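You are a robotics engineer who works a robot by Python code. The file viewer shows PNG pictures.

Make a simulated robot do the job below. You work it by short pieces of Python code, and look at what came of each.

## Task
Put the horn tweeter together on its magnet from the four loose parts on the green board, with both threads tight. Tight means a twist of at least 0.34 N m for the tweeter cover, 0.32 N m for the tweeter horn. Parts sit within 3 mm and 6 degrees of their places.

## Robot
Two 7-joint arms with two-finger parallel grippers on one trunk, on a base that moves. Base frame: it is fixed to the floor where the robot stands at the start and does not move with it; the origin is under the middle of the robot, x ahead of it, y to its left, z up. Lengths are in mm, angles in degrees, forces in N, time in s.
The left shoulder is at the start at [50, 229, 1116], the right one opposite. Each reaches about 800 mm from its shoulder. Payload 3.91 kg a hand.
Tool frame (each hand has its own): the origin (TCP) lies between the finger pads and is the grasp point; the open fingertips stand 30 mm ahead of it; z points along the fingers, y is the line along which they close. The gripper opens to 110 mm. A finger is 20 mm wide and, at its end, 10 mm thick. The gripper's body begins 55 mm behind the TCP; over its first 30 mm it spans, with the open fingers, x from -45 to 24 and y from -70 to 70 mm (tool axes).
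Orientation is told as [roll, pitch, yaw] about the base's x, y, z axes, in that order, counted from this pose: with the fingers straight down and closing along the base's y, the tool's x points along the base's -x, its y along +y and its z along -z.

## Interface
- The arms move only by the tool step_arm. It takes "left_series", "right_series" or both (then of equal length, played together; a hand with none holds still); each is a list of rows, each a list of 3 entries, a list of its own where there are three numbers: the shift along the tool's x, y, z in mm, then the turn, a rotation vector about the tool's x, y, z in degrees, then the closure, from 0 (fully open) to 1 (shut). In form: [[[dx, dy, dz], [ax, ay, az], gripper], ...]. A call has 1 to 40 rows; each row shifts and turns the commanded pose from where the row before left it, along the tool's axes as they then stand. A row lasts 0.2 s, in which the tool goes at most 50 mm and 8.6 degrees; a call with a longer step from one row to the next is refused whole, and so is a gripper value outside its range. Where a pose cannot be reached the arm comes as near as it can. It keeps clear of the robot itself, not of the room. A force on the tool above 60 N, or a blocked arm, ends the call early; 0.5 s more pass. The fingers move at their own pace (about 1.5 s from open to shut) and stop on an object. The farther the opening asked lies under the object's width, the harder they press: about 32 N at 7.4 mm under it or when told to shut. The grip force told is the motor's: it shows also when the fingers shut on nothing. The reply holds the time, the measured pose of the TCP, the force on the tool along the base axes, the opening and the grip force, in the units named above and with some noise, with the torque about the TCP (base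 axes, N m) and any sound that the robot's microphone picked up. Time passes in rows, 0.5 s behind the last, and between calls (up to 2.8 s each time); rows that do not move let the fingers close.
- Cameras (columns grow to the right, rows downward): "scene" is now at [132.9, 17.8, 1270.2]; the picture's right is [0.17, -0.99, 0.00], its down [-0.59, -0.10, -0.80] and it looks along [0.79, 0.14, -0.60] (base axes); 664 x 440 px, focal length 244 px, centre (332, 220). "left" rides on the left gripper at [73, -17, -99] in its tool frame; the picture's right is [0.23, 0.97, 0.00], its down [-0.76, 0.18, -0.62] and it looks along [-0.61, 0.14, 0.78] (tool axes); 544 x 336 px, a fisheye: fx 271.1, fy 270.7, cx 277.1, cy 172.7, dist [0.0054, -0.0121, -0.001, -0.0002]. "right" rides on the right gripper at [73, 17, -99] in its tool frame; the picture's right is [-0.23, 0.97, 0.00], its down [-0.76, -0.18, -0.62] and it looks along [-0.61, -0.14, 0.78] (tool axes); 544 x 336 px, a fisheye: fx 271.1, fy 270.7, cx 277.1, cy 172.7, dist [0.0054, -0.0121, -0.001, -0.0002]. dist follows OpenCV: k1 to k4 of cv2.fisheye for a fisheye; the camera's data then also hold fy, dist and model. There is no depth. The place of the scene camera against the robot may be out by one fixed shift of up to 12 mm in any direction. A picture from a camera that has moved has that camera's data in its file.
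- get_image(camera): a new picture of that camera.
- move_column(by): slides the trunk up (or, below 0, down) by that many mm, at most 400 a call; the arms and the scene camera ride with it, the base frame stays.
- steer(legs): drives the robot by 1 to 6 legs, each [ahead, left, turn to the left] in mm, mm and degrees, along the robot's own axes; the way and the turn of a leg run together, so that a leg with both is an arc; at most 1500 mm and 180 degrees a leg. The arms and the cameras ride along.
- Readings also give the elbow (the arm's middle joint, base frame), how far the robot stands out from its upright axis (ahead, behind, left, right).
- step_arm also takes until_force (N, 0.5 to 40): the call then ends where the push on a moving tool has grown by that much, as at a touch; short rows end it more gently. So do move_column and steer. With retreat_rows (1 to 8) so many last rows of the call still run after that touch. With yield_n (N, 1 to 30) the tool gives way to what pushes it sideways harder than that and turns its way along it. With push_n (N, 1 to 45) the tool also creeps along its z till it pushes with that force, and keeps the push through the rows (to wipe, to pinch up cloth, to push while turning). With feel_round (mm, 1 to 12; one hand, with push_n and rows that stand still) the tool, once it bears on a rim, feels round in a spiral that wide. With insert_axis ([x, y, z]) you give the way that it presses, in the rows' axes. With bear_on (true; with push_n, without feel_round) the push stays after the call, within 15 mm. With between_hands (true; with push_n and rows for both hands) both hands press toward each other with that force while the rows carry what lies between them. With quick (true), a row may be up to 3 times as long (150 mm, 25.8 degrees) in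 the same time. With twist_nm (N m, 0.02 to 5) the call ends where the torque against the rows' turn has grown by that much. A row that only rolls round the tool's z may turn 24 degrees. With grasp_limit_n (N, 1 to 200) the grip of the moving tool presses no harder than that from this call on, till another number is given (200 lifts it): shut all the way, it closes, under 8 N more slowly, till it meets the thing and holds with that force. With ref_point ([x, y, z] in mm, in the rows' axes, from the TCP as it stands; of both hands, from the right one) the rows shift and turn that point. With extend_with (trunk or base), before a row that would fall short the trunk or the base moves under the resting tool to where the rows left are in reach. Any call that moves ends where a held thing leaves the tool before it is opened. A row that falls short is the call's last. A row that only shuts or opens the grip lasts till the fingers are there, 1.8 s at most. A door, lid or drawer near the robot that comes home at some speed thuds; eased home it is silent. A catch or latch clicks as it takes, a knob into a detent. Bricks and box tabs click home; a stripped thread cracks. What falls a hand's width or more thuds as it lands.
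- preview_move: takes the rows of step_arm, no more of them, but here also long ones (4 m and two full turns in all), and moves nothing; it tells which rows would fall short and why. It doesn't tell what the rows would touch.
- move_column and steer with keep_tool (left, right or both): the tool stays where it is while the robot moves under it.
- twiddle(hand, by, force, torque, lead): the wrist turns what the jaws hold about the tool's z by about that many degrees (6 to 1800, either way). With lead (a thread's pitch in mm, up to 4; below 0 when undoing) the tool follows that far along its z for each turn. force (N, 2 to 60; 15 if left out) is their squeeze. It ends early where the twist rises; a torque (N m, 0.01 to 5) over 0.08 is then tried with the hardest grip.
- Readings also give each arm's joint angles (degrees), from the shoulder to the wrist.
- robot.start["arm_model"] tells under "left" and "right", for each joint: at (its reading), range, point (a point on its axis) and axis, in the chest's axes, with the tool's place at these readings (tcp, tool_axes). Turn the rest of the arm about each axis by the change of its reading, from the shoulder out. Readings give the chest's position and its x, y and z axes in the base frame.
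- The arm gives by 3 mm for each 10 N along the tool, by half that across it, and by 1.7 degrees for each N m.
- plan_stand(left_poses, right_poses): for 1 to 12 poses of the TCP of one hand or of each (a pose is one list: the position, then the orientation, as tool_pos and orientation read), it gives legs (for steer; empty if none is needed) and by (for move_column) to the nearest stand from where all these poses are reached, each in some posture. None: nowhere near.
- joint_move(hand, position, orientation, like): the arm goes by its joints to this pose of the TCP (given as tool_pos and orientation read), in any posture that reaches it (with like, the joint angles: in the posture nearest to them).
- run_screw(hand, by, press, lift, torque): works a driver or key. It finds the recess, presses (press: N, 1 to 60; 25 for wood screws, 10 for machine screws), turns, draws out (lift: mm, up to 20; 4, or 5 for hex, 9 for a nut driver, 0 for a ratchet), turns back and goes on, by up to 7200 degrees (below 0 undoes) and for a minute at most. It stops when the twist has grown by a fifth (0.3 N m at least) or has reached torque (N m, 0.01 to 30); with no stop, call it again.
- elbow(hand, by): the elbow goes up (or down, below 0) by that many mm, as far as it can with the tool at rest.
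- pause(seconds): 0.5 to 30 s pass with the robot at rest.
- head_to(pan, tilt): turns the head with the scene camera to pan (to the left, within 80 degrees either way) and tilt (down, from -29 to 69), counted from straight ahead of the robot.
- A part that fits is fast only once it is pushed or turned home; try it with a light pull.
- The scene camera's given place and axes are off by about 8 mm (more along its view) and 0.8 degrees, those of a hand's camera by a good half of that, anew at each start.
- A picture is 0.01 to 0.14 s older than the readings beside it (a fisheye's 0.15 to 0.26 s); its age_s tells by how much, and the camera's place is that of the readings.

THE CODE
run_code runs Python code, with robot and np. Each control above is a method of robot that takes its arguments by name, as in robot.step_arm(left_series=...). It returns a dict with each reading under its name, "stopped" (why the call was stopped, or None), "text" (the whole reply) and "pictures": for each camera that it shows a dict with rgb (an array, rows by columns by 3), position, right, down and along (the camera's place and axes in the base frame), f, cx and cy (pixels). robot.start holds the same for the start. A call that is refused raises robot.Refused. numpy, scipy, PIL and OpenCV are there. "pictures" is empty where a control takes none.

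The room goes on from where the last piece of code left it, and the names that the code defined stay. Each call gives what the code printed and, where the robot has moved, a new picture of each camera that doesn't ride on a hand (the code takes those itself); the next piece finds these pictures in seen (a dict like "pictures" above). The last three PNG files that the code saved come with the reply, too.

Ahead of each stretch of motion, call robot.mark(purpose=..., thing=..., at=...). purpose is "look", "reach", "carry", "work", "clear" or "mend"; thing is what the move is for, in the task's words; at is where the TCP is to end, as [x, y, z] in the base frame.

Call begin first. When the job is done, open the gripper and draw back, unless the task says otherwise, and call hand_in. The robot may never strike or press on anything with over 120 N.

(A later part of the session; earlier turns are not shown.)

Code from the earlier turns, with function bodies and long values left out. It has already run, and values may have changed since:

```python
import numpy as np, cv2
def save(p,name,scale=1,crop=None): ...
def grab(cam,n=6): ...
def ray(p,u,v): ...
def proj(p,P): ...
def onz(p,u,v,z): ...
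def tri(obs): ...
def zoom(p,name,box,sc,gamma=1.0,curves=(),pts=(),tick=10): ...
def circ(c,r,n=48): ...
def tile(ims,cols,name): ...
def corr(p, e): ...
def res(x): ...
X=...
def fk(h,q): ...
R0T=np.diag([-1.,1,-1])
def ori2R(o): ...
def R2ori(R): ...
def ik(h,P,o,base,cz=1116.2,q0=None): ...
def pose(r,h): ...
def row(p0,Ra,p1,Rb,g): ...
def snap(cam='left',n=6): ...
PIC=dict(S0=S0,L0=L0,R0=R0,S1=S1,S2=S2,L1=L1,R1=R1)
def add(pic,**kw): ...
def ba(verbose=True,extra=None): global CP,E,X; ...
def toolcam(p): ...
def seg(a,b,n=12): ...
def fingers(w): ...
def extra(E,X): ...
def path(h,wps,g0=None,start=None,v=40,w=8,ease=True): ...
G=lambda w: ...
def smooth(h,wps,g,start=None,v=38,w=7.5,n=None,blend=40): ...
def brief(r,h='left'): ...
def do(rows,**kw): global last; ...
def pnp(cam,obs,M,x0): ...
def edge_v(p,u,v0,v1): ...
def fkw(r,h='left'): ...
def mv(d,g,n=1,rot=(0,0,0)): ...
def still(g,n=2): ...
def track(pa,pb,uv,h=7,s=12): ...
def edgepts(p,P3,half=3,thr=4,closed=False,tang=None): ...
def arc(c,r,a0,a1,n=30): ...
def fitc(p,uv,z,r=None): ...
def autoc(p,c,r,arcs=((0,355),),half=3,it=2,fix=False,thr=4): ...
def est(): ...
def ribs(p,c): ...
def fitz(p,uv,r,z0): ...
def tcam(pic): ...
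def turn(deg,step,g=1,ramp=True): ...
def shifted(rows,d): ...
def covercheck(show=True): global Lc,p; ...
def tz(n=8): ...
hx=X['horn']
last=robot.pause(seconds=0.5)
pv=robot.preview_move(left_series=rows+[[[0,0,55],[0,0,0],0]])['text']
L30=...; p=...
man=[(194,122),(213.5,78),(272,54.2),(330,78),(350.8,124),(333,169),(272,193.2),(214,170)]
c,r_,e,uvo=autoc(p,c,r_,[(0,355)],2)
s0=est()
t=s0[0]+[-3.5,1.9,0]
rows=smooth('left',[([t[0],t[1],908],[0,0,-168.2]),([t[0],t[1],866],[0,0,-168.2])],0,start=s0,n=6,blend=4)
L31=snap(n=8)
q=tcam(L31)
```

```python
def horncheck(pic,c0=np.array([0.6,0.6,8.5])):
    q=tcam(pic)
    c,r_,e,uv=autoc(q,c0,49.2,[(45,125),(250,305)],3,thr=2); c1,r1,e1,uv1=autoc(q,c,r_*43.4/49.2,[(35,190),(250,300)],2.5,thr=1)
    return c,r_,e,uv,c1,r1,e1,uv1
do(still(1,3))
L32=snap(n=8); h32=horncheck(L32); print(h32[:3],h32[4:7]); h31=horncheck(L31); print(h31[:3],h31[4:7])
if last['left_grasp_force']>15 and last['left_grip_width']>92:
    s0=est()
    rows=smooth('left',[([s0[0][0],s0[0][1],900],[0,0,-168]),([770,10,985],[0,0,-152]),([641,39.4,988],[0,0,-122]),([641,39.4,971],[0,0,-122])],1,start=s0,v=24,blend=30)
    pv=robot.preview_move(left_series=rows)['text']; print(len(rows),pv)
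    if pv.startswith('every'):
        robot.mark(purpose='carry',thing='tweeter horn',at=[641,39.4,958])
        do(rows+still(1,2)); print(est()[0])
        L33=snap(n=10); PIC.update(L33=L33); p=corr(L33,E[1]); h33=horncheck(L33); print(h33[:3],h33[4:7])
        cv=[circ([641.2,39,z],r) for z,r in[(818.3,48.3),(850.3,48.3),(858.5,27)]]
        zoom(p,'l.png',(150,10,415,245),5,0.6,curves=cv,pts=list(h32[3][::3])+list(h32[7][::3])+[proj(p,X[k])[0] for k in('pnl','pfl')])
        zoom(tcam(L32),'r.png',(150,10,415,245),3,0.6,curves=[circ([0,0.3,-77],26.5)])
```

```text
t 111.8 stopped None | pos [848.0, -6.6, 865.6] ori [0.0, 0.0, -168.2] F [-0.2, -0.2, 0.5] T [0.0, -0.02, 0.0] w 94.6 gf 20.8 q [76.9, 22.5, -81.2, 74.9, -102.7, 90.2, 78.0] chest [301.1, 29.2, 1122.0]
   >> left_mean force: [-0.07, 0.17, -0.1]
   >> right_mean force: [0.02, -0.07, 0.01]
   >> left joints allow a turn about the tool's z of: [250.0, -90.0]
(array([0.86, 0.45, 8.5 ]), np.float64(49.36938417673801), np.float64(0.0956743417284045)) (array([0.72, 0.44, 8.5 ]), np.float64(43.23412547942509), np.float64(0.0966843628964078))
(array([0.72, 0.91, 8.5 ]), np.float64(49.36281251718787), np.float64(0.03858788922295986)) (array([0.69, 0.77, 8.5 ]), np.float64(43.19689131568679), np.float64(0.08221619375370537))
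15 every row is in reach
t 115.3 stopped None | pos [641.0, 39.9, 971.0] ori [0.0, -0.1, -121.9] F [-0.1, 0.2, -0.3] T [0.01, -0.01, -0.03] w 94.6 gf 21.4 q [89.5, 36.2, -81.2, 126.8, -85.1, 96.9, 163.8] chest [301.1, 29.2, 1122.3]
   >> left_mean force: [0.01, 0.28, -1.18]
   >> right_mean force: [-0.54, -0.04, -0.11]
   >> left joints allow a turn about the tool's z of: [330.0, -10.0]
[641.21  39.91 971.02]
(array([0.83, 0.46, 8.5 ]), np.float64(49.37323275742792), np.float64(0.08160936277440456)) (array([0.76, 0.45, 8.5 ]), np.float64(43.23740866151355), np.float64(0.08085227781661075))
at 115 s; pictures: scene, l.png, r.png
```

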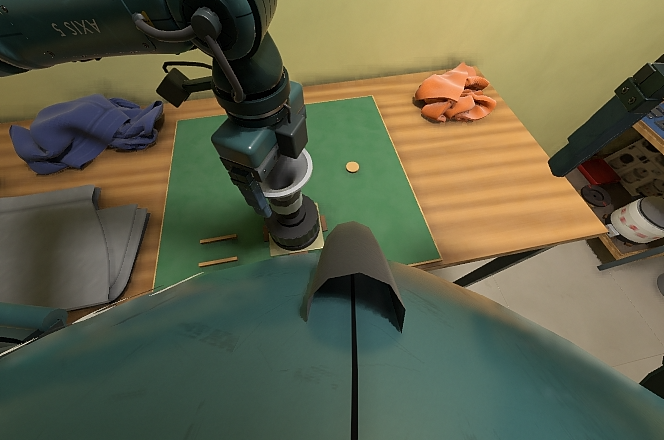

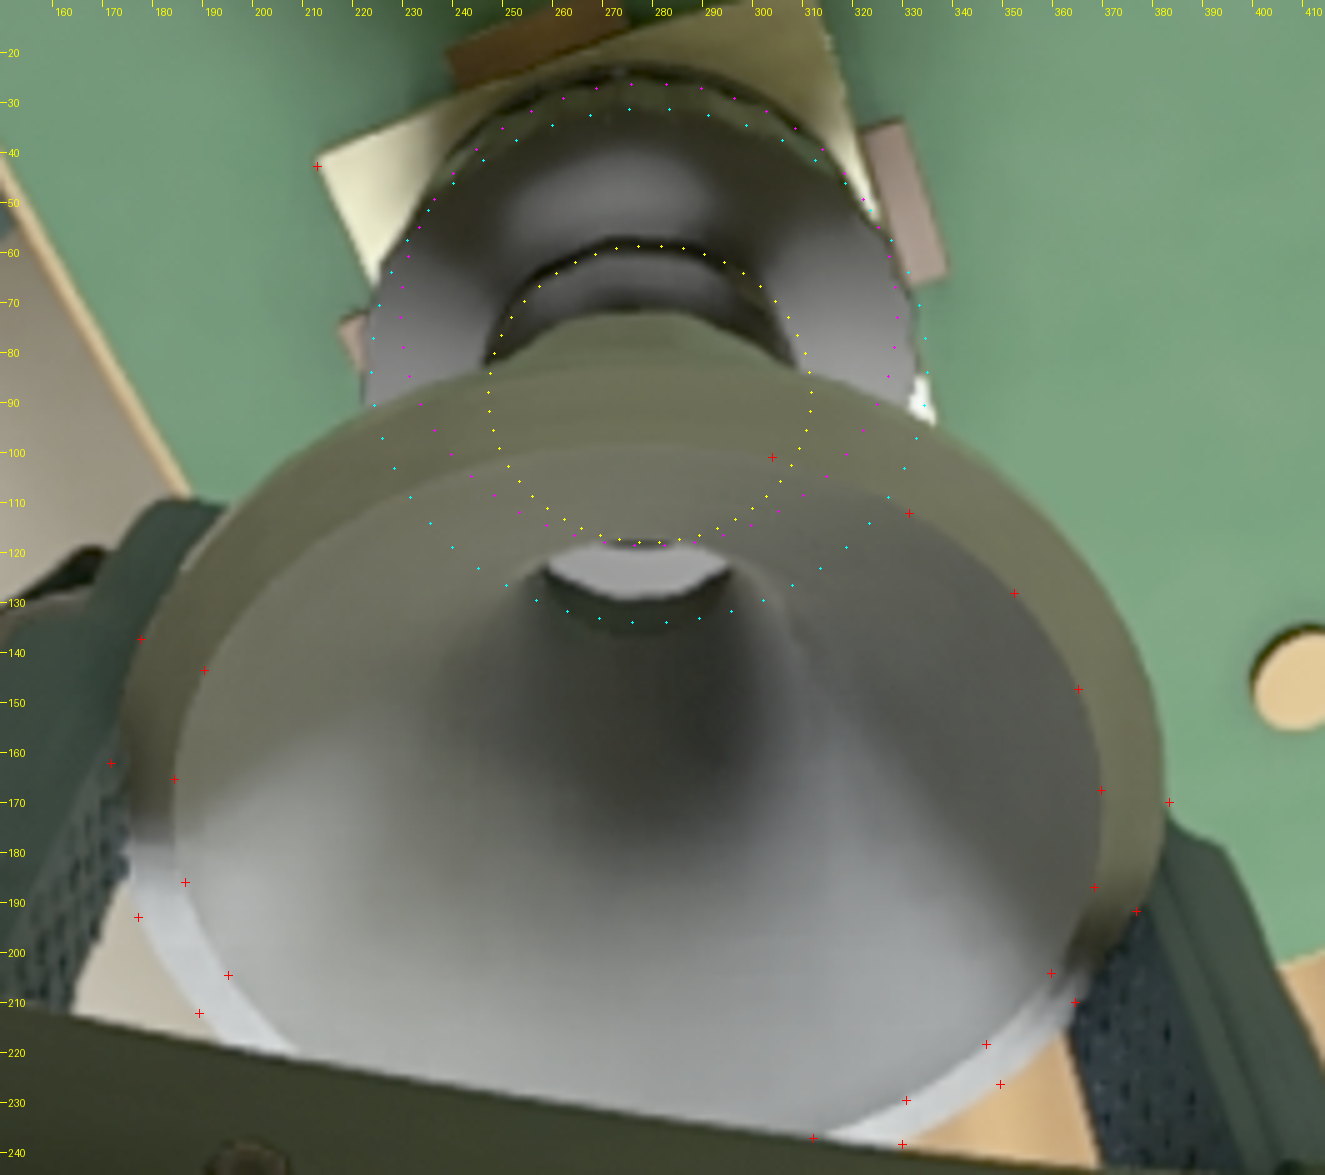

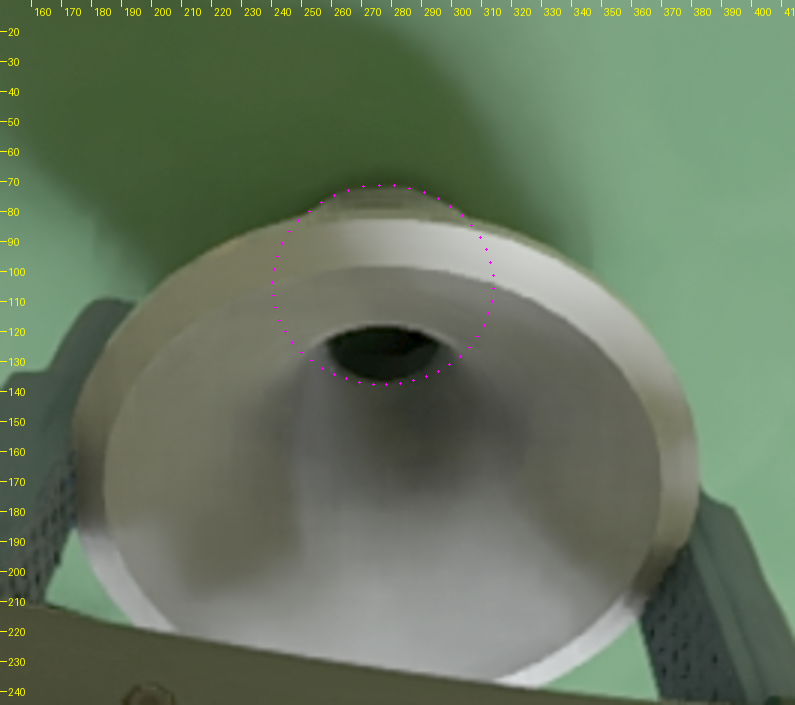

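```python
q=tcam(L33); off=p['position'][2]-q['position'][2]; print('tcp z',off)
print('horn mouth',fitc(p,h33[7],off+8.5))
for z in(849,851,853):
    cr,rr,e,u=autoc(p,onz(p,277.3,82.3,z),48.3,[(-12,15),(125,170)],2.5,thr=2); u2=np.vstack([u,[(262,32.3),(270,30.3),(285,31),(295,33.5)]]); print(fitc(p,u2,z),fitc(p,u2,z,48.3)[0])
print('pnl',onz(p,212.3,40.7,794.5),X['pnl'])
Rt=L33['tR']@R0T; tcp=p['position']-Rt@q['position']; print('tcp',tcp,'collar',tcp+Rt@[0.7,0.45,-77])
Rw=np.stack([p['right'],p['down'],p['along']],1)@np.stack([q['right'],q['down'],q['along']],1).T; print('collar by cam axes',p['position']+Rw@(np.array([0.7,0.45,-77])-q['position']))
c5=fitc(p,u2,851,48.3)[0]
zoom(p,'l.png',(205,5,350,140),9,0.45,curves=[circ([c5[0],c5[1],z],r) for z,r in[(819,48.3),(851,48.3),(859.2,27),(859.2,16.3)]],pts=u2)
```

```text
tcp z 971.3001970524508
horn mouth (array([639.77,  39.48, 979.8 ]), np.float64(43.22165223457533), np.float64(0.08232277486018802))
(array([639.87,  39.84, 849.  ]), np.float64(48.72614154304645), np.float64(0.44929046382551263)) [639.75  40.3  849.  ]
(array([640.01,  40.29, 851.  ]), np.float64(48.493951785272664), np.float64(0.4473314654061582)) [639.93  40.5  851.  ]
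(array([639.37,  41.13, 853.  ]), np.float64(48.06850301463463), np.float64(0.2484774076793812)) [639.47  40.84 853.  ]
pnl [587.07  91.9  794.5 ] [586.53  89.35 793.73]
tcp [640.13  39.99 971.44] collar [640.07  39.05 894.44]
collar by cam axes [639.54  39.57 894.3 ]
at 115 s; pictures: l.png
```

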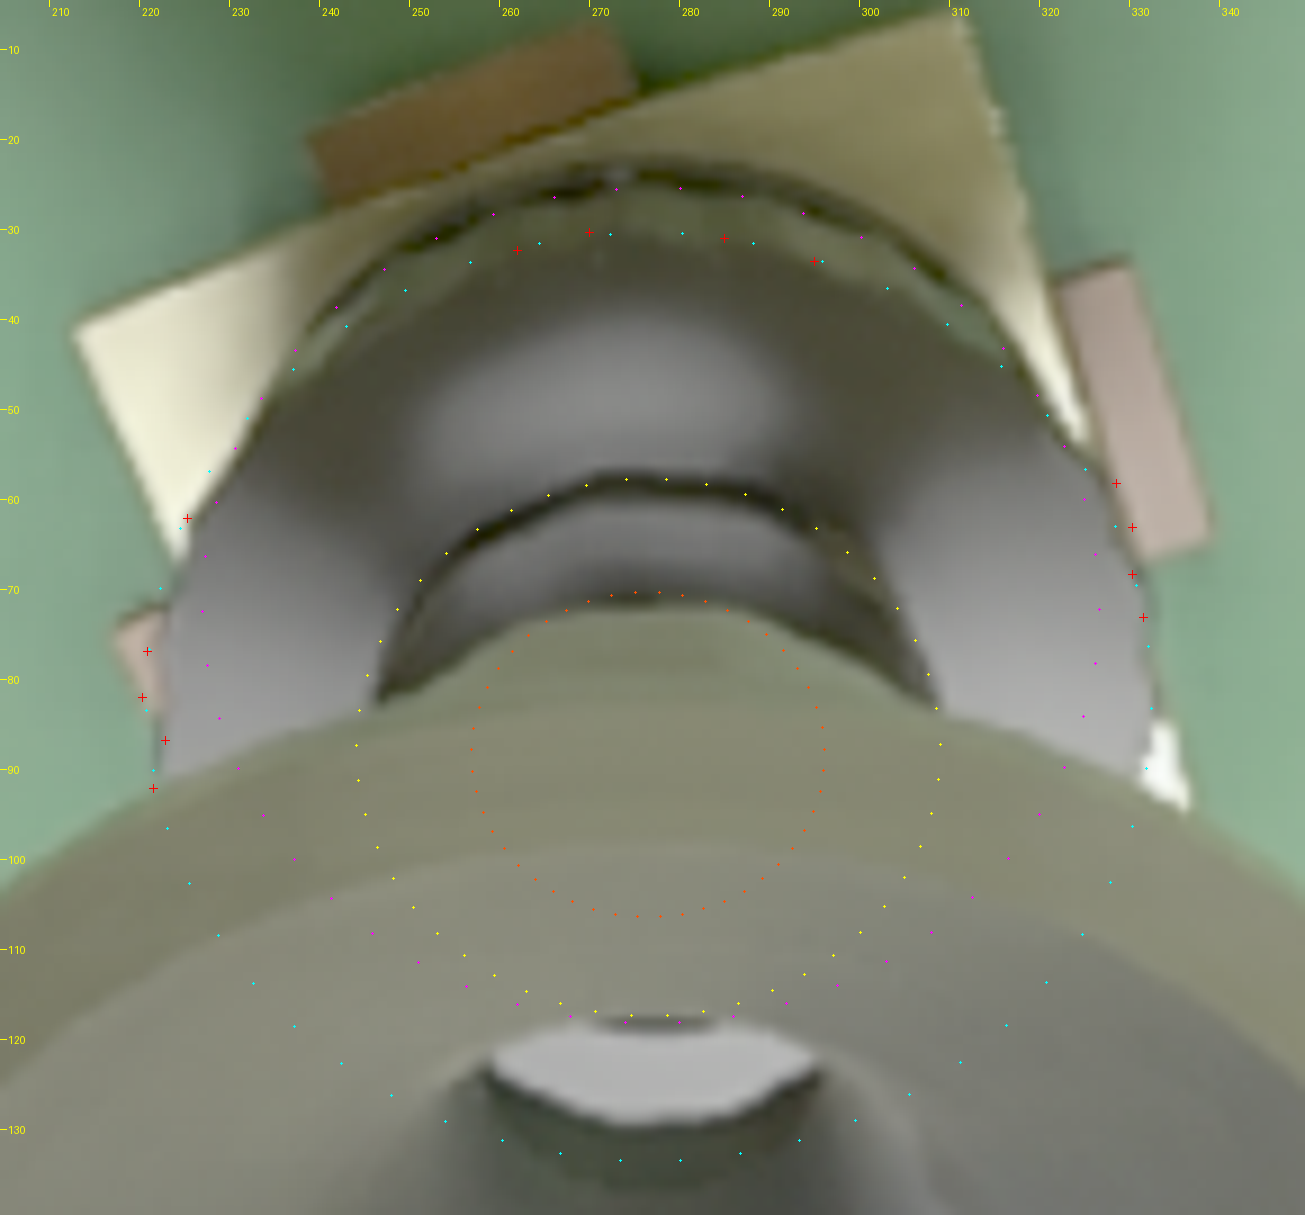

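```python
robot.mark(purpose='carry',thing='tweeter horn',at=[641.2,39.9,958])
do(mv([0.2,0,-6],1,2)+mv([0,0,-28],1,20),until_force=3); print(est()[0],fkw(last))
L34=snap(n=10); p=corr(L34,E[1]); h34=horncheck(L34); print(h34[:3],h34[4:7])
S8=snap('scene',8)
tile([zoom(p,None,(150,10,415,245),3,0.6,pts=list(h32[3][::3])+list(h32[7][::3])),zoom(S8,None,(235,145,345,260),6,.7)],2,'l.png')
```

```text
t 119.3 stopped stopped in row 18 (left hand): the force on the tool changed by as much as was asked; the commanded pose now lies on the row's line, as far along as the tool got | pos [641.1, 39.8, 946.1] ori [0.1, -0.1, -122.0] F [0.4, -0.3, -0.3] T [-0.04, -0.06, -0.02] w 94.1 gf 19.3 q [86.7, 36.4, -83.7, 127.3, -89.5, 95.0, 163.6] chest [301.0, 29.2, 1122.2]
   >> left joints allow a turn about the tool's z of: [330.0, -10.0]
   >> stopped in row 18 (left hand): the force on the tool changed by as much as was asked; the commanded pose now lies on the row's line, as far along as the tool got
[641.26  39.58 946.1 ] (array([642.2 ,  40.06, 946.04]), array([   0.03,   -0.04, -122.  ]))
(array([1.59, 0.62, 8.5 ]), np.float64(49.22680561069032), np.float64(0.09205952620011004)) (array([1.47, 0.51, 8.5 ]), np.float64(43.07609856555805), np.float64(0.09120124195474233))
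at 119 s; pictures: scene, l.png
```

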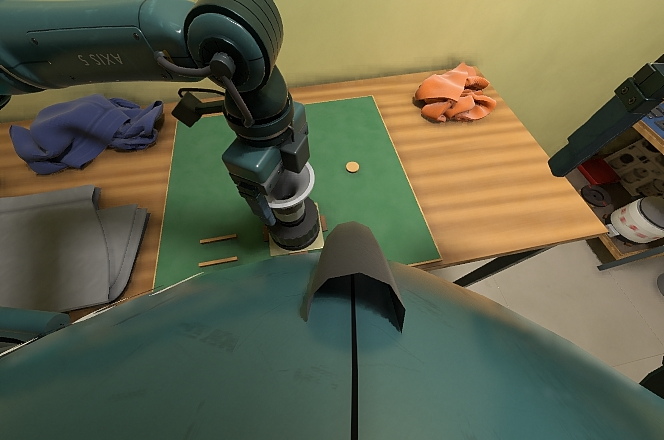

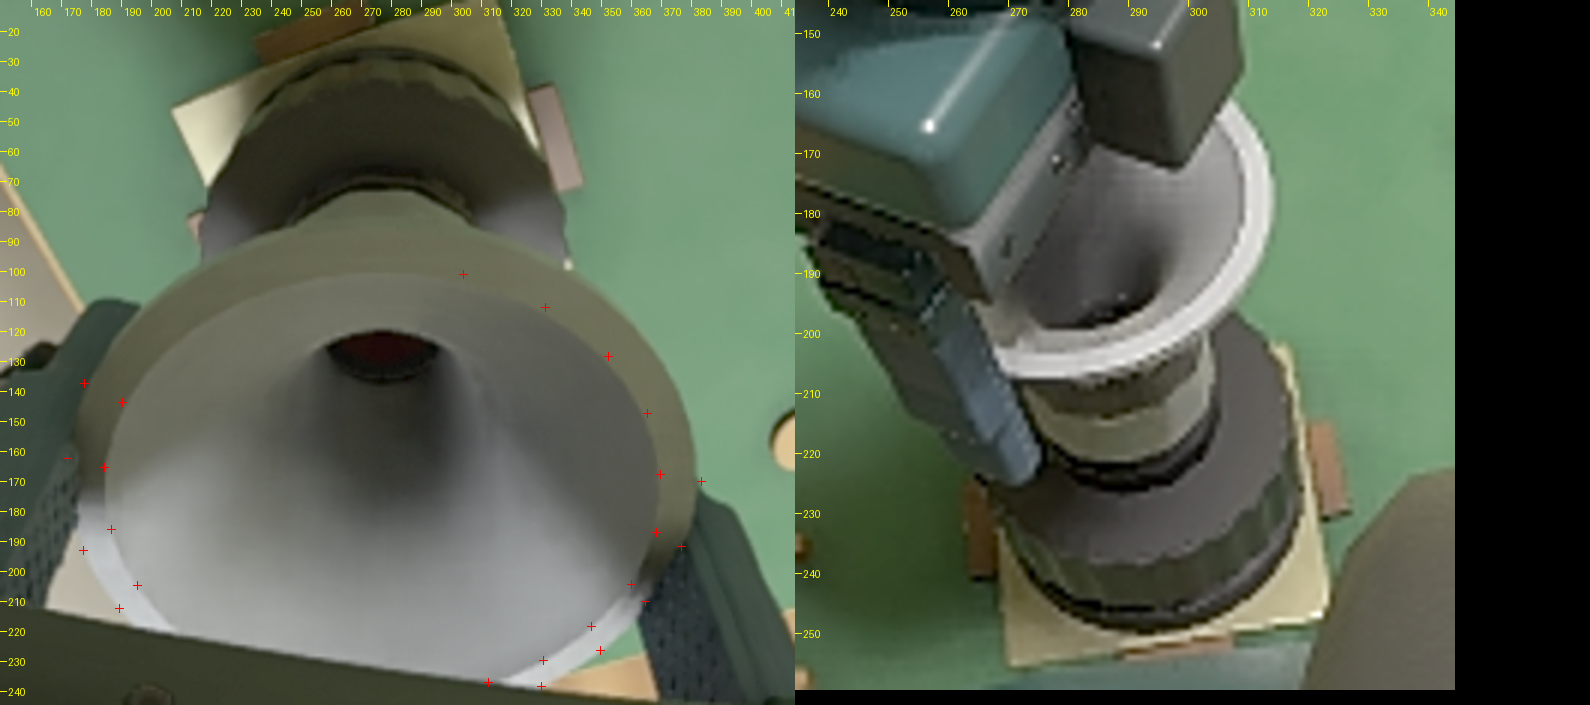

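```python
def hview():
    global Lh,hh
    Lh=snap(n=8); q=tcam(Lh); best=None
    for z in(6,7.5,9,10.5,12):
        try:
            c1,r1,e1,u=autoc(q,np.array([0.7,0.5,z]),43.2,[(35,190),(250,300)],2,thr=1); sc=(e1+.05*abs(r1-43.2))/len(u)
            if best is None or sc<best[0]: best=(sc,u)
        except Exception: pass
    u=best[1]; p=corr(Lh,E[1]); print('mouth in tool',fitz(q,u,43.23,8.5)[0],'world',fitz(p,u,43.23,955)[0])
    return zoom(p,None,(150,10,415,245),3,0.6,pts=list(u[::3]))
robot.mark(purpose='work',thing='tweeter horn',at=[641.2,39.7,940])
a=hview()
do(turn(326,11)+still(1,2),push_n=3,twist_nm=0.15); print(est()[0],fkw(last))
b=hview(); S8=snap('scene',8); tile([a,b,zoom(S8,None,(235,145,345,260),6,.7)],2,'l.png')
```

```text
mouth in tool [1.8  0.59 8.14] world [639.55  37.57 955.22]
t 127.0 stopped None | pos [641.8, 39.9, 945.5] ori [0.0, -0.2, -88.1] F [-0.8, -1.6, 0.4] T [-0.03, 0.04, 0.05] w 94.1 gf 18.9 q [83.4, 36.2, -80.7, 127.4, -91.0, 97.4, -162.5] chest [301.1, 28.8, 1122.2]
   >> left_mean force: [-2.04, -0.91, 2.28]
   >> right_mean force: [0.22, 0.41, 0.11]
   >> left joints allow a turn about the tool's z of: [10.0, -330.0]
[641.49  40.22 944.52] (array([642.24,  40.12, 944.19]), array([ -0.01,  -0.08, -88.03]))
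mouth in tool [1.8  0.58 8.15] world [640.62  39.31 952.74]
at 127 s; pictures: scene, l.png
```

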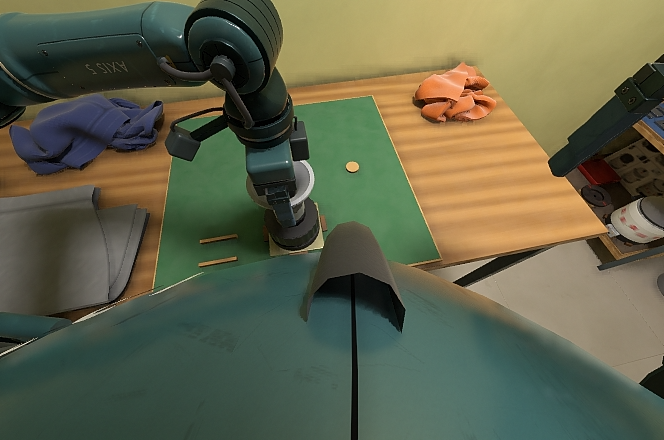

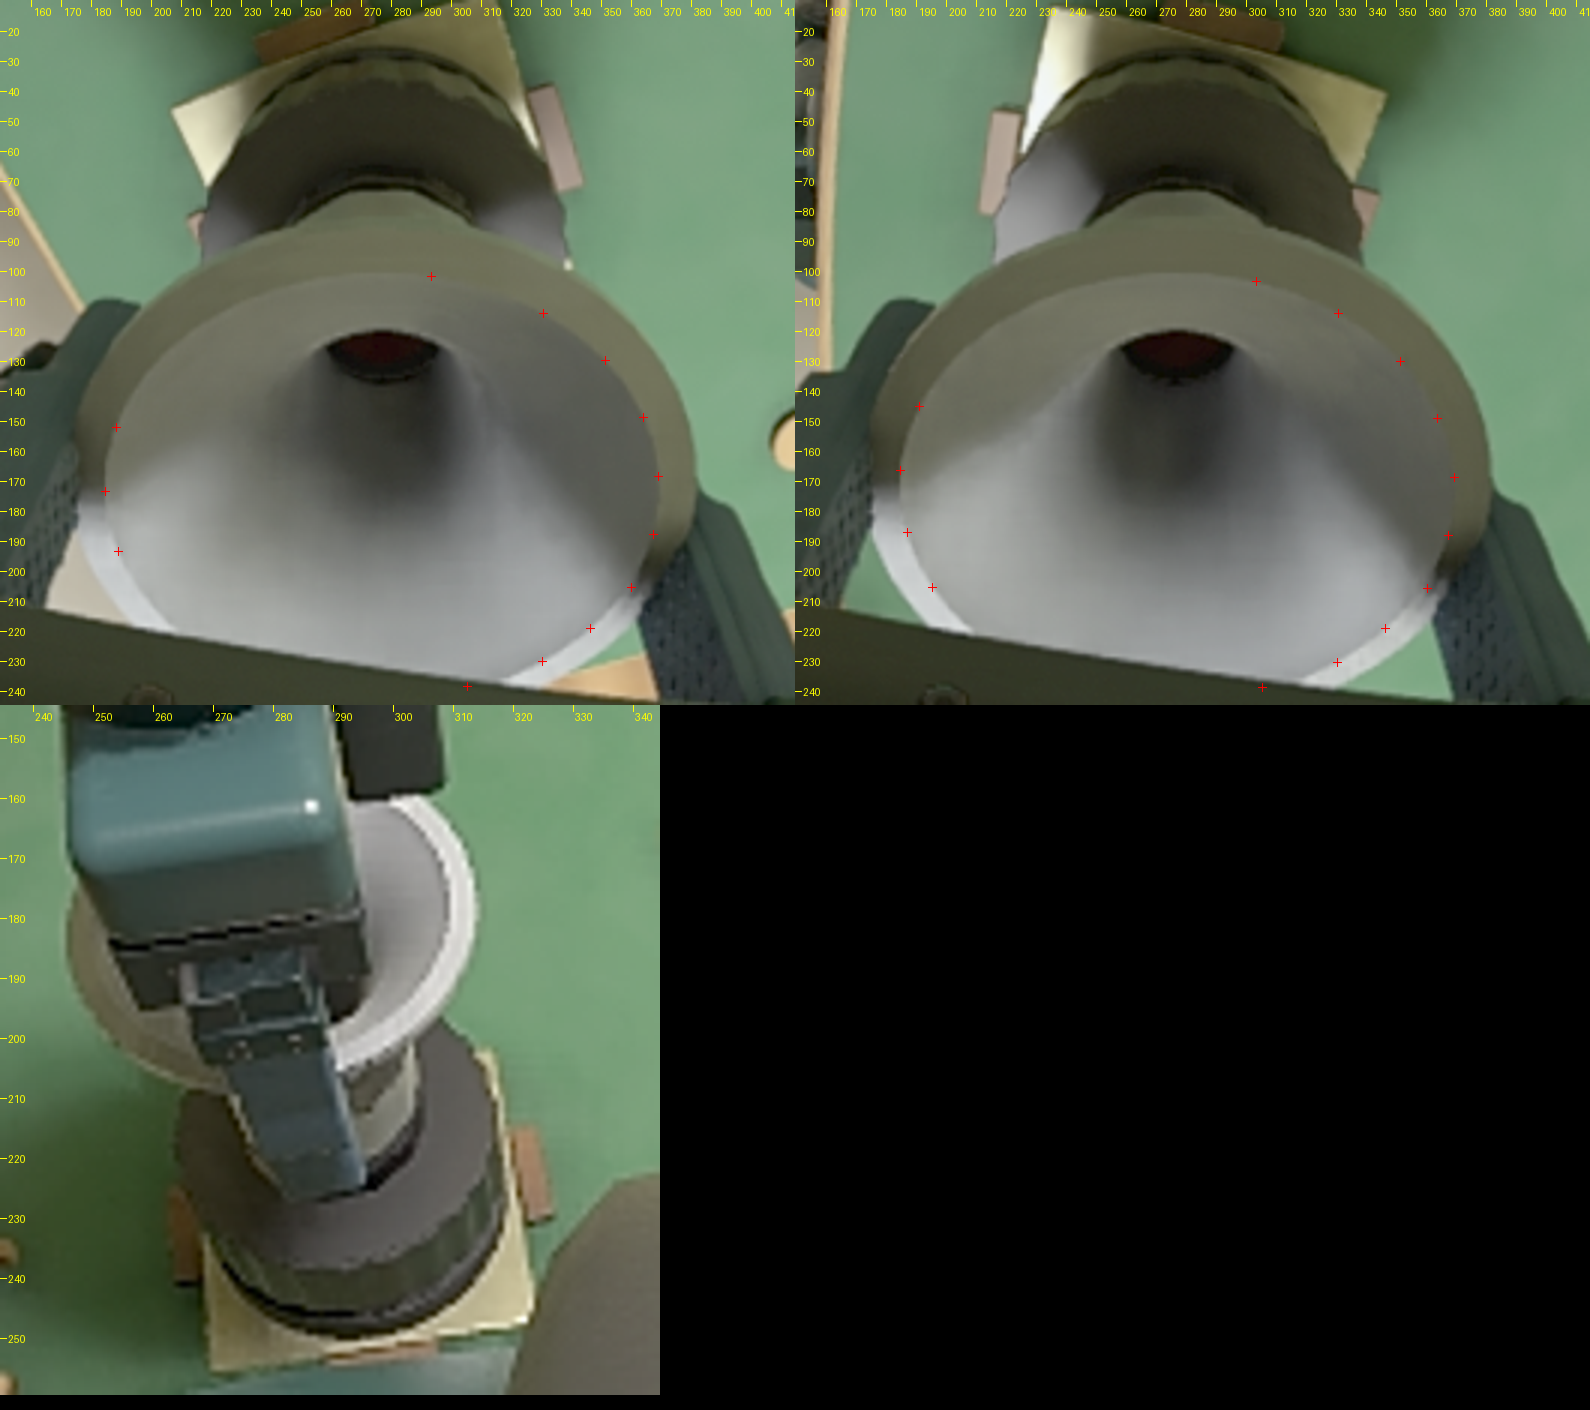

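```python
def stroke():
    do(still(0,1)+[[[0,0,-1.0],[0,0,-7],0.]]+turn(-319,23,0)+still(0,1)+still(1,3),grasp_limit_n=14); print(est()[0])
    a=hview()
    if last['stopped'] or not 92<last['left_grip_width']<100: a.save('l.png'); return
    do(turn(326,10)+still(1,2),push_n=3,twist_nm=0.15); print(est()[0],fkw(last))
    b=hview(); tile([a,b],2,'l.png')
robot.mark(purpose='work',thing='tweeter horn',at=[641.4,39.9,942])
stroke()
```

```text
t 132.8 stopped None | pos [641.8, 40.4, 944.5] ori [-0.1, -0.1, -121.8] F [-1.2, -0.8, -0.2] T [0.03, -0.01, 0.03] w 95.8 gf 10.9 q [81.1, 35.9, -78.0, 127.4, -91.7, 99.7, 163.6] chest [299.9, 28.4, 1120.0]
   >> left_mean force: [-0.28, 0.26, 0.1]
   >> right_mean force: [-0.03, -0.06, -0.02]
   >> left joints allow a turn about the tool's z of: [330.0, -10.0]
[641.23  40.41 944.39]
mouth in tool [1.81 0.59 8.02] world [639.85  39.09 953.93]
t 140.4 stopped None | pos [641.2, 40.5, 942.5] ori [-0.2, -0.2, -88.4] F [-3.5, -2.5, 2.6] T [0.03, 0.01, 0.06] w 94.7 gf 12.6 q [81.3, 36.0, -78.8, 127.3, -91.9, 98.8, -163.1] chest [299.6, 28.2, 1120.1]
   >> left_mean force: [-3.0, -2.22, 2.32]
   >> right_mean force: [-0.09, -0.18, -0.23]
   >> left joints allow a turn about the tool's z of: [10.0, -330.0]
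[641.07  39.8  942.14] (array([641.21,  39.26, 941.02]), array([ -0.11,  -0.21, -88.39]))
mouth in tool [2.   0.61 8.44] world [640.89  37.79 952.39]
at 140 s; pictures: scene, l.png
```

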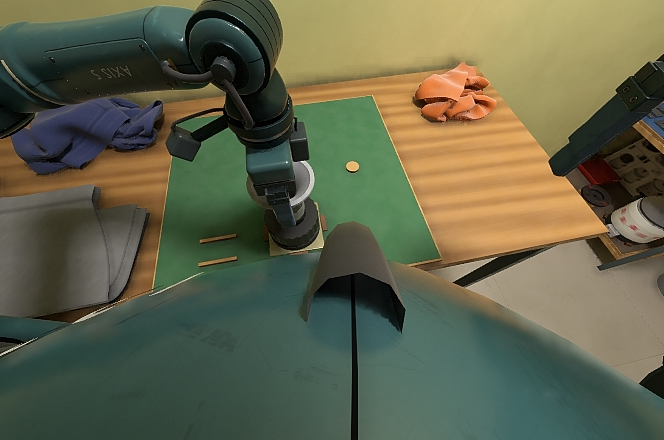

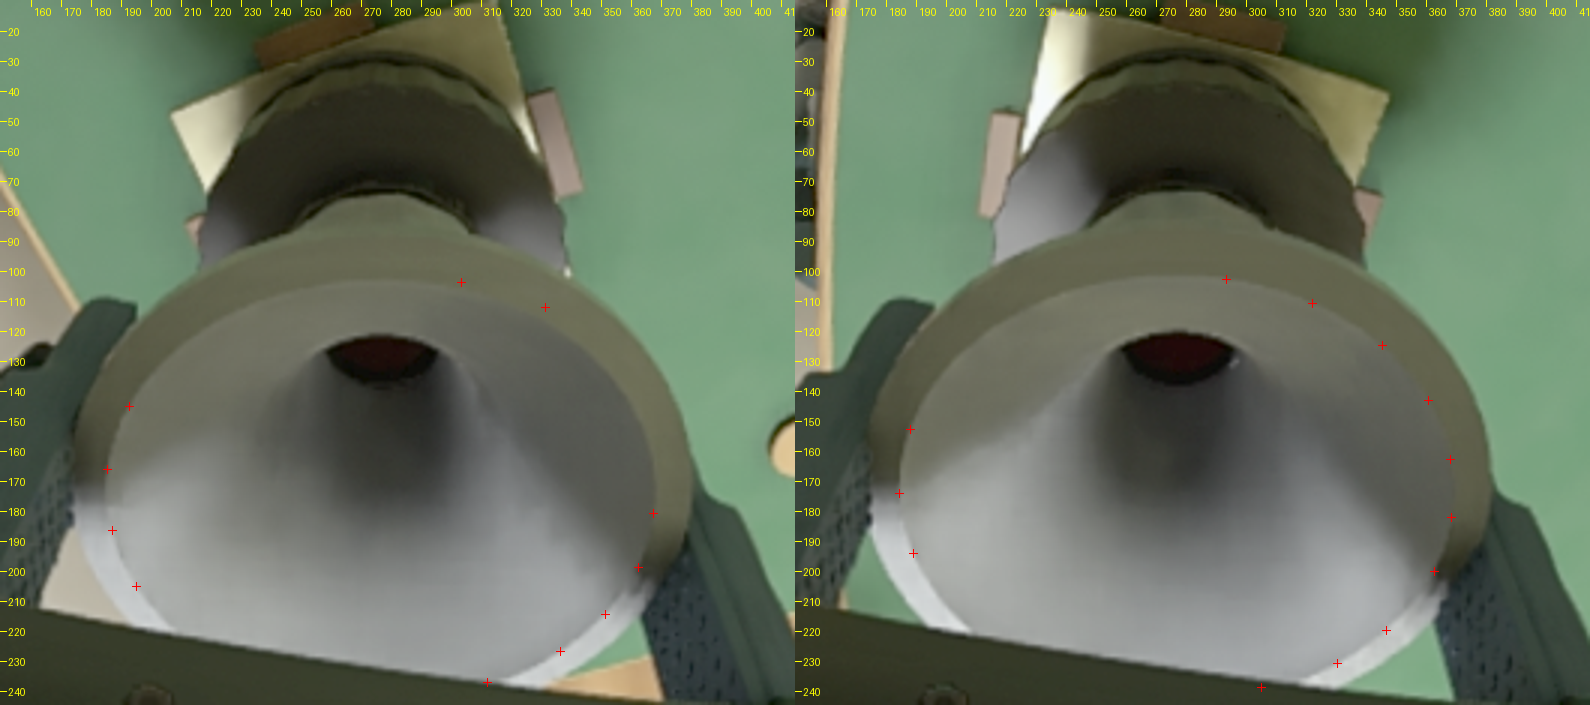

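```python
def hview():
    global Lh,hh
    Lh=snap(n=8); q=tcam(Lh); best=None
    for z in(6,7,8,9,10,11,12):
        try:
            c1,r1,e1,u=autoc(q,np.array([0.9,0.5,z]),43.2,[(35,190),(250,300)],2,thr=1,it=3); sc=(e1+.1)/len(u)**2
            if best is None or sc<best[0]: best=(sc,u)
        except Exception: pass
    u=best[1]; p=corr(Lh,E[1]); print('mouth in tool',fitz(q,u,43.23,8.5)[0],'world',fitz(p,u,43.23,955)[0],len(u))
    return zoom(p,None,(150,10,415,245),3,0.6,pts=list(u[::3]))
def stroke(d=(0,0,1.)):
    do(still(0,1)+shifted([[[0,0,0],[0,0,-7],0.]],d)+turn(-319,23,0)+still(0,1)+still(1,3),grasp_limit_n=14); print(est()[0])
    a=hview()
    if last['stopped'] or not 92<last['left_grip_width']<100: a.save('l.png'); return
    do(turn(326,10)+still(1,2),push_n=3,twist_nm=0.15); print(est()[0],fkw(last))
    b=hview(); tile([a,b],2,'l.png')
robot.mark(purpose='work',thing='tweeter horn',at=[640.8,38.9,940])
stroke((-0.6,-1.4,1.))
```

```text
t 146.4 stopped None | pos [640.6, 39.0, 940.9] ori [-0.2, -0.2, -121.9] F [-2.2, 0.7, -0.1] T [-0.01, 0.0, 0.01] w 96.2 gf 12.4 q [80.8, 35.6, -78.0, 127.1, -91.7, 99.7, 163.5] chest [299.3, 29.2, 1120.7]
   >> left_mean force: [-0.99, 0.43, -0.13]
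   >> right_mean force: [-0.32, -0.05, -0.02]
   >> left joints allow a turn about the tool's z of: [330.0, -10.0]
[640.23  39.33 942.12]
mouth in tool [1.45 0.64 8.72] world [639.08  38.2  952.05] 39
t 153.8 stopped None | pos [640.9, 39.4, 939.5] ori [0.0, -0.2, -88.2] F [-0.5, 0.1, 2.7] T [0.02, 0.01, 0.1] w 94.6 gf 12.0 q [81.4, 35.8, -79.1, 127.4, -92.2, 98.6, -162.7] chest [299.4, 29.1, 1120.7]
   >> left_mean force: [0.12, 0.27, 2.75]
   >> right_mean force: [-0.08, -0.4, 0.08]
   >> left joints allow a turn about the tool's z of: [10.0, -330.0]
[640.73  39.22 940.02] (array([640.38,  39.05, 940.69]), array([  0.1 ,  -0.29, -88.28]))
mouth in tool [1.14 0.55 9.51] world [641.1   38.38 950.27] 39
at 154 s; pictures: scene, l.png
```

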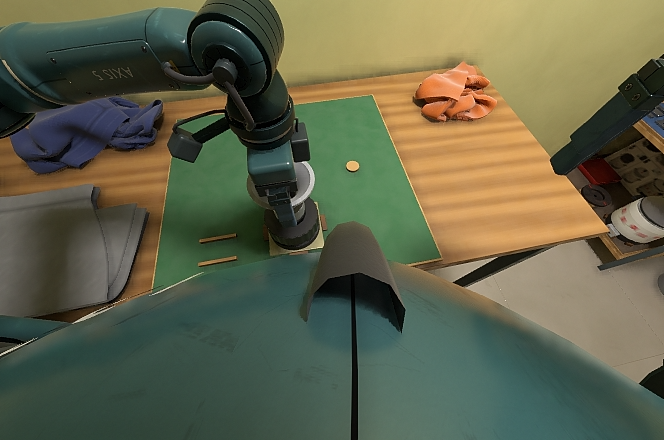

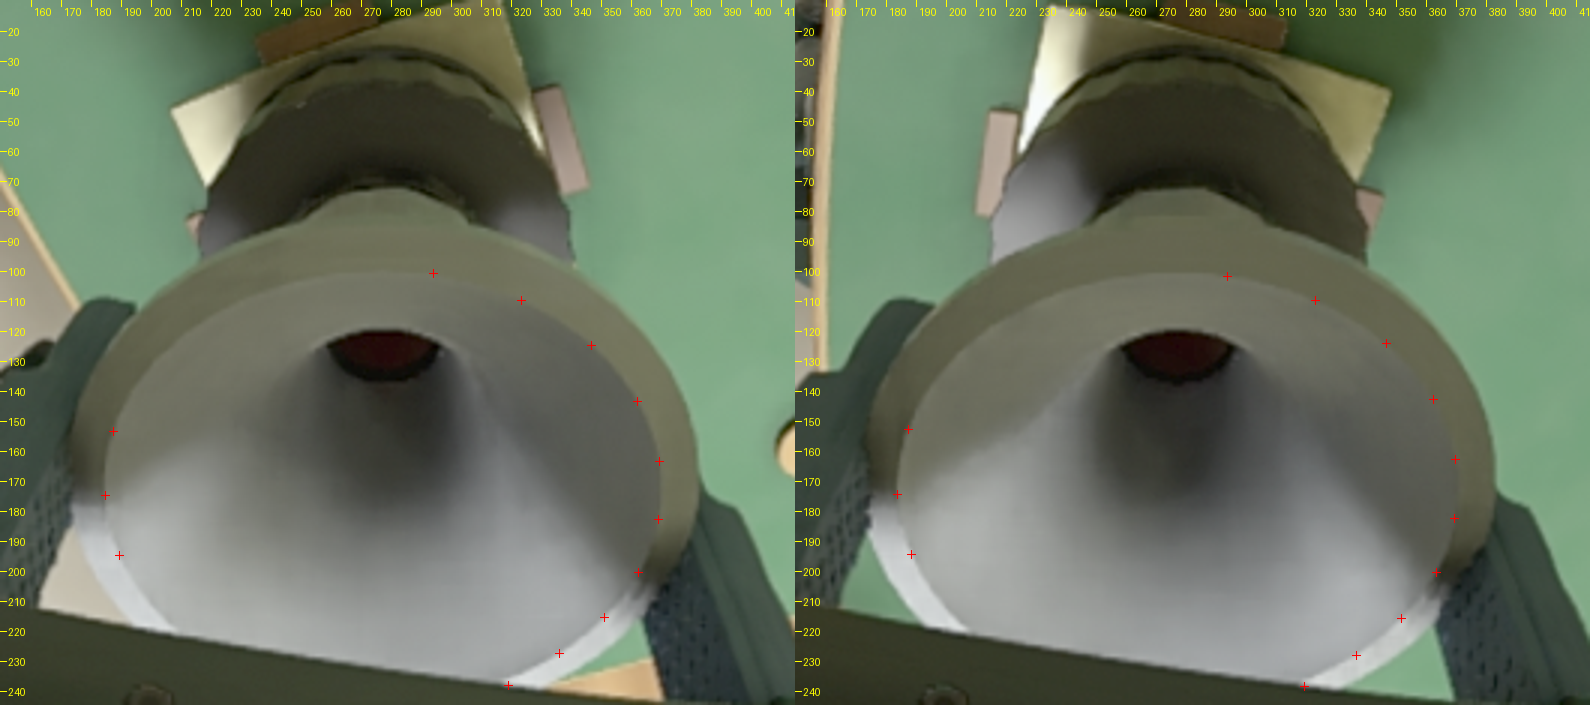

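```python
robot.mark(purpose='work',thing='tweeter horn',at=[640.8,39.2,939])
stroke((0,-0.2,1.5))
```

```text
t 159.5 stopped None | pos [640.5, 39.4, 939.9] ori [0.0, -0.3, -122.1] F [-2.8, 1.2, 0.3] T [-0.02, 0.01, 0.01] w 96.0 gf 12.4 q [80.5, 35.6, -78.6, 127.2, -92.6, 99.2, 163.4] chest [298.7, 27.7, 1121.7]
   >> left_mean force: [-0.86, 0.56, 0.05]
   >> right_mean force: [-0.1, 0.06, -0.17]
   >> left joints allow a turn about the tool's z of: [330.0, -10.0]
[639.84  38.53 939.6 ]
mouth in tool [1.08 0.6  8.9 ] world [638.94  38.03 948.81] 38
t 166.9 stopped None | pos [641.3, 39.7, 936.3] ori [0.1, 0.2, -88.1] F [-0.2, 3.1, 3.7] T [-0.04, 0.0, 0.08] w 94.5 gf 11.7 q [81.9, 35.8, -80.7, 127.3, -92.6, 97.8, -162.5] chest [298.8, 27.9, 1121.7]
   >> left_mean force: [0.6, 3.15, 2.47]
   >> right_mean force: [0.39, 0.12, 0.2]
   >> left joints allow a turn about the tool's z of: [10.0, -330.0]
[640.55  39.34 937.02] (array([639.85,  38.38, 936.58]), array([  0.17,   0.17, -88.11]))
mouth in tool [ 1.85  0.56 10.29] world [640.61  38.18 949.32] 39
at 167 s; pictures: scene, l.png
```

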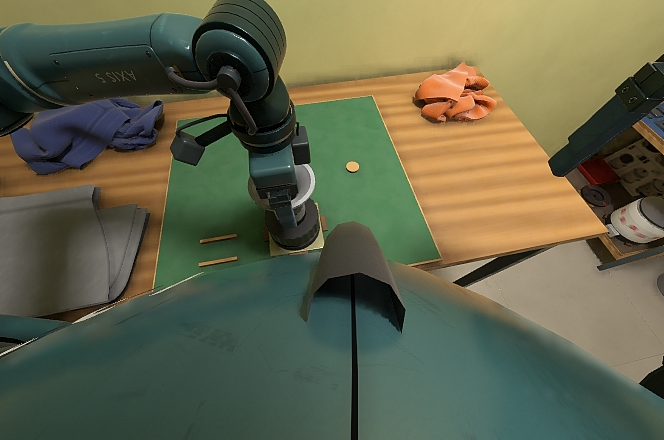

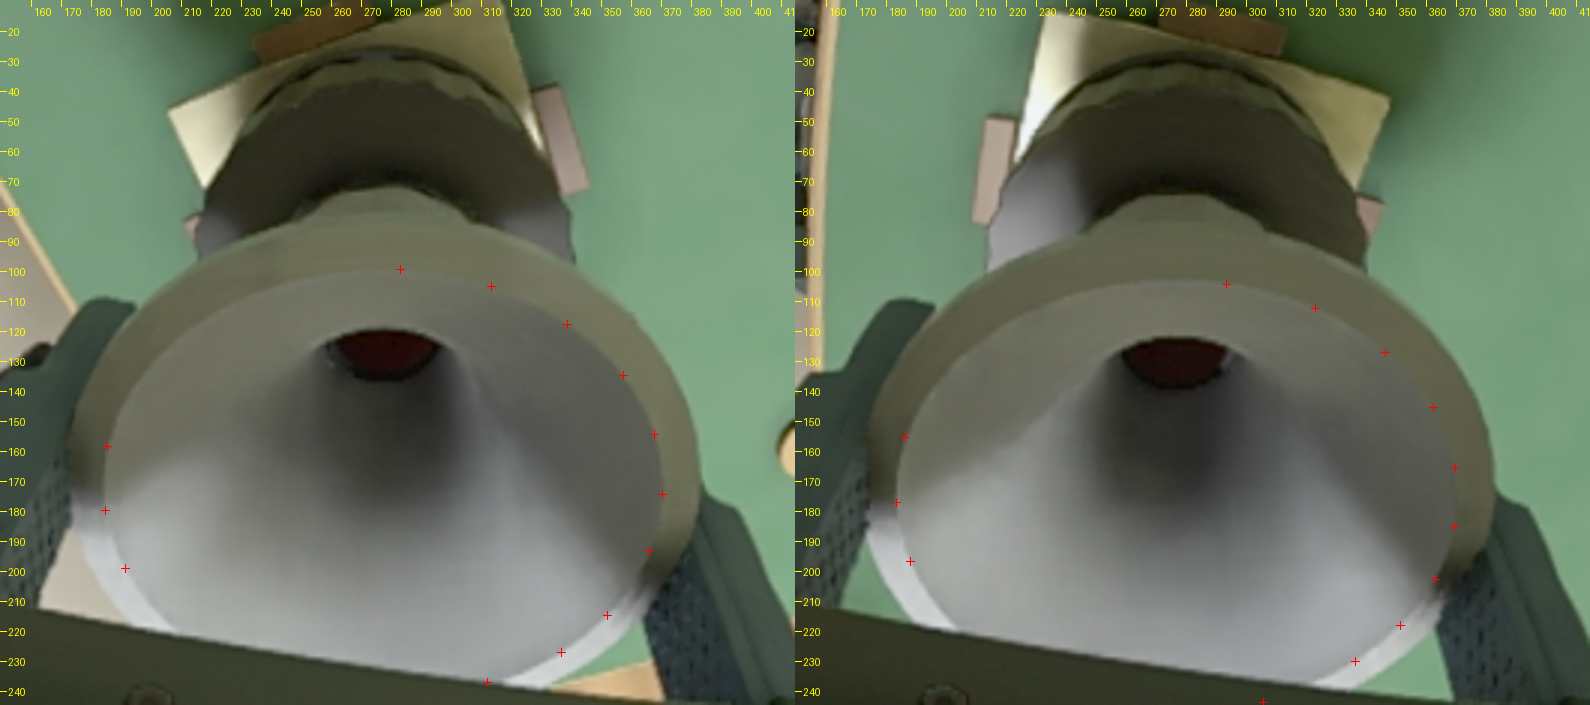

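```python
robot.mark(purpose='work',thing='tweeter horn',at=[640.8,39.2,937])
stroke((0.1,0,2.0))
```

```text
t 172.5 stopped None | pos [641.5, 38.8, 937.5] ori [-0.1, 0.1, -122.0] F [-2.1, 0.4, -0.6] T [0.02, 0.02, -0.01] w 96.0 gf 11.8 q [80.2, 35.5, -78.5, 127.2, -92.9, 99.4, 163.5] chest [298.7, 27.7, 1121.2]
   >> left_mean force: [-1.15, 0.41, 0.05]
   >> right_mean force: [-0.18, 0.03, 0.05]
   >> left joints allow a turn about the tool's z of: [330.0, -10.0]
[640.49  38.59 938.04]
mouth in tool [0.92 0.6  8.79] world [639.74  38.5  948.2 ] 39
t 175.5 stopped stopped in row 13 (left hand): the torque grew by the amount asked; the commanded pose is now the measured one | pos [642.4, 40.5, 938.3] ori [-0.2, 0.1, 135.9] F [0.2, 1.0, -0.4] T [0.01, -0.04, -0.33] w 94.2 gf 11.7 q [80.6, 35.6, -79.1, 127.3, -93.1, 98.9, 61.3] chest [299.0, 27.6, 1121.2]
   >> left joints allow a turn about the tool's z of: [230.0, -110.0]
   >> stopped in row 13 (left hand): the torque grew by the amount asked; the commanded pose is now the measured one
[641.11  38.93 937.67] (array([640.37,  37.19, 937.3 ]), array([ -0.12,   0.21, 135.76]))
mouth in tool [2.86 0.68 9.2 ] world [638.47  40.79 947.38] 39
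at 175 s; pictures: scene, l.png
```

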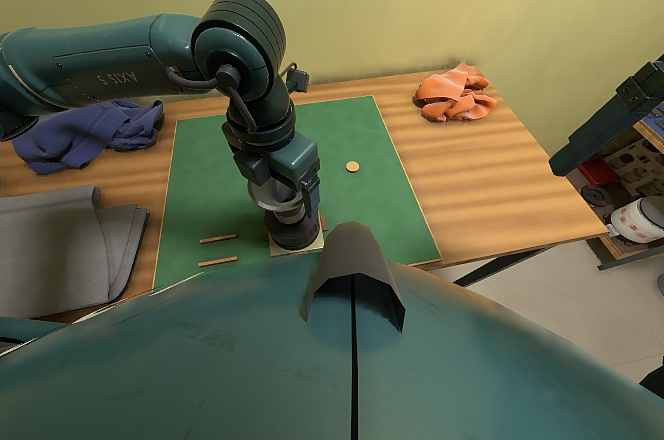

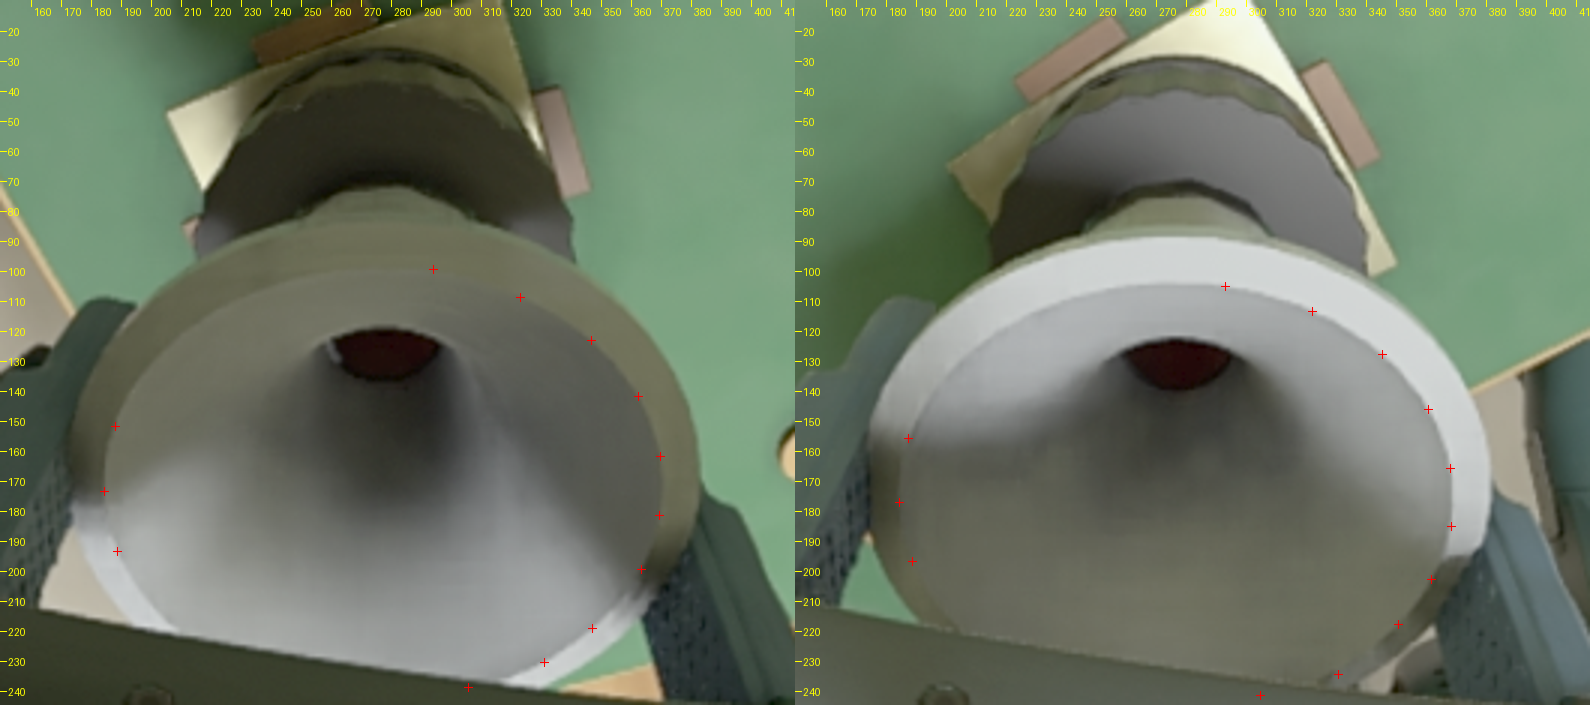

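```python
robot.mark(purpose='work',thing='tweeter horn',at=[641.5,39.5,937.7])
do(turn(6,1.2,ramp=False)+still(1,2),twist_nm=0.9,grasp_limit_n=22)
hview().save('l.png')
```

```text
t 177.7 stopped None | pos [642.4, 40.5, 938.2] ori [-0.1, 0.1, 131.4] F [0.2, -0.8, 0.7] T [-0.02, 0.0, 0.42] w 93.9 gf 18.8 q [80.6, 35.7, -79.1, 127.3, -93.1, 98.9, 56.9] chest [298.9, 27.6, 1121.2]
   >> left_mean force: [-0.46, -0.32, 0.0]
   >> right_mean force: [0.01, 0.36, -0.26]
   >> left joints allow a turn about the tool's z of: [220.0, -110.0]
mouth in tool [2.82 0.62 9.21] world [639.81  42.2  947.79] 38
at 178 s; pictures: scene, l.png
```

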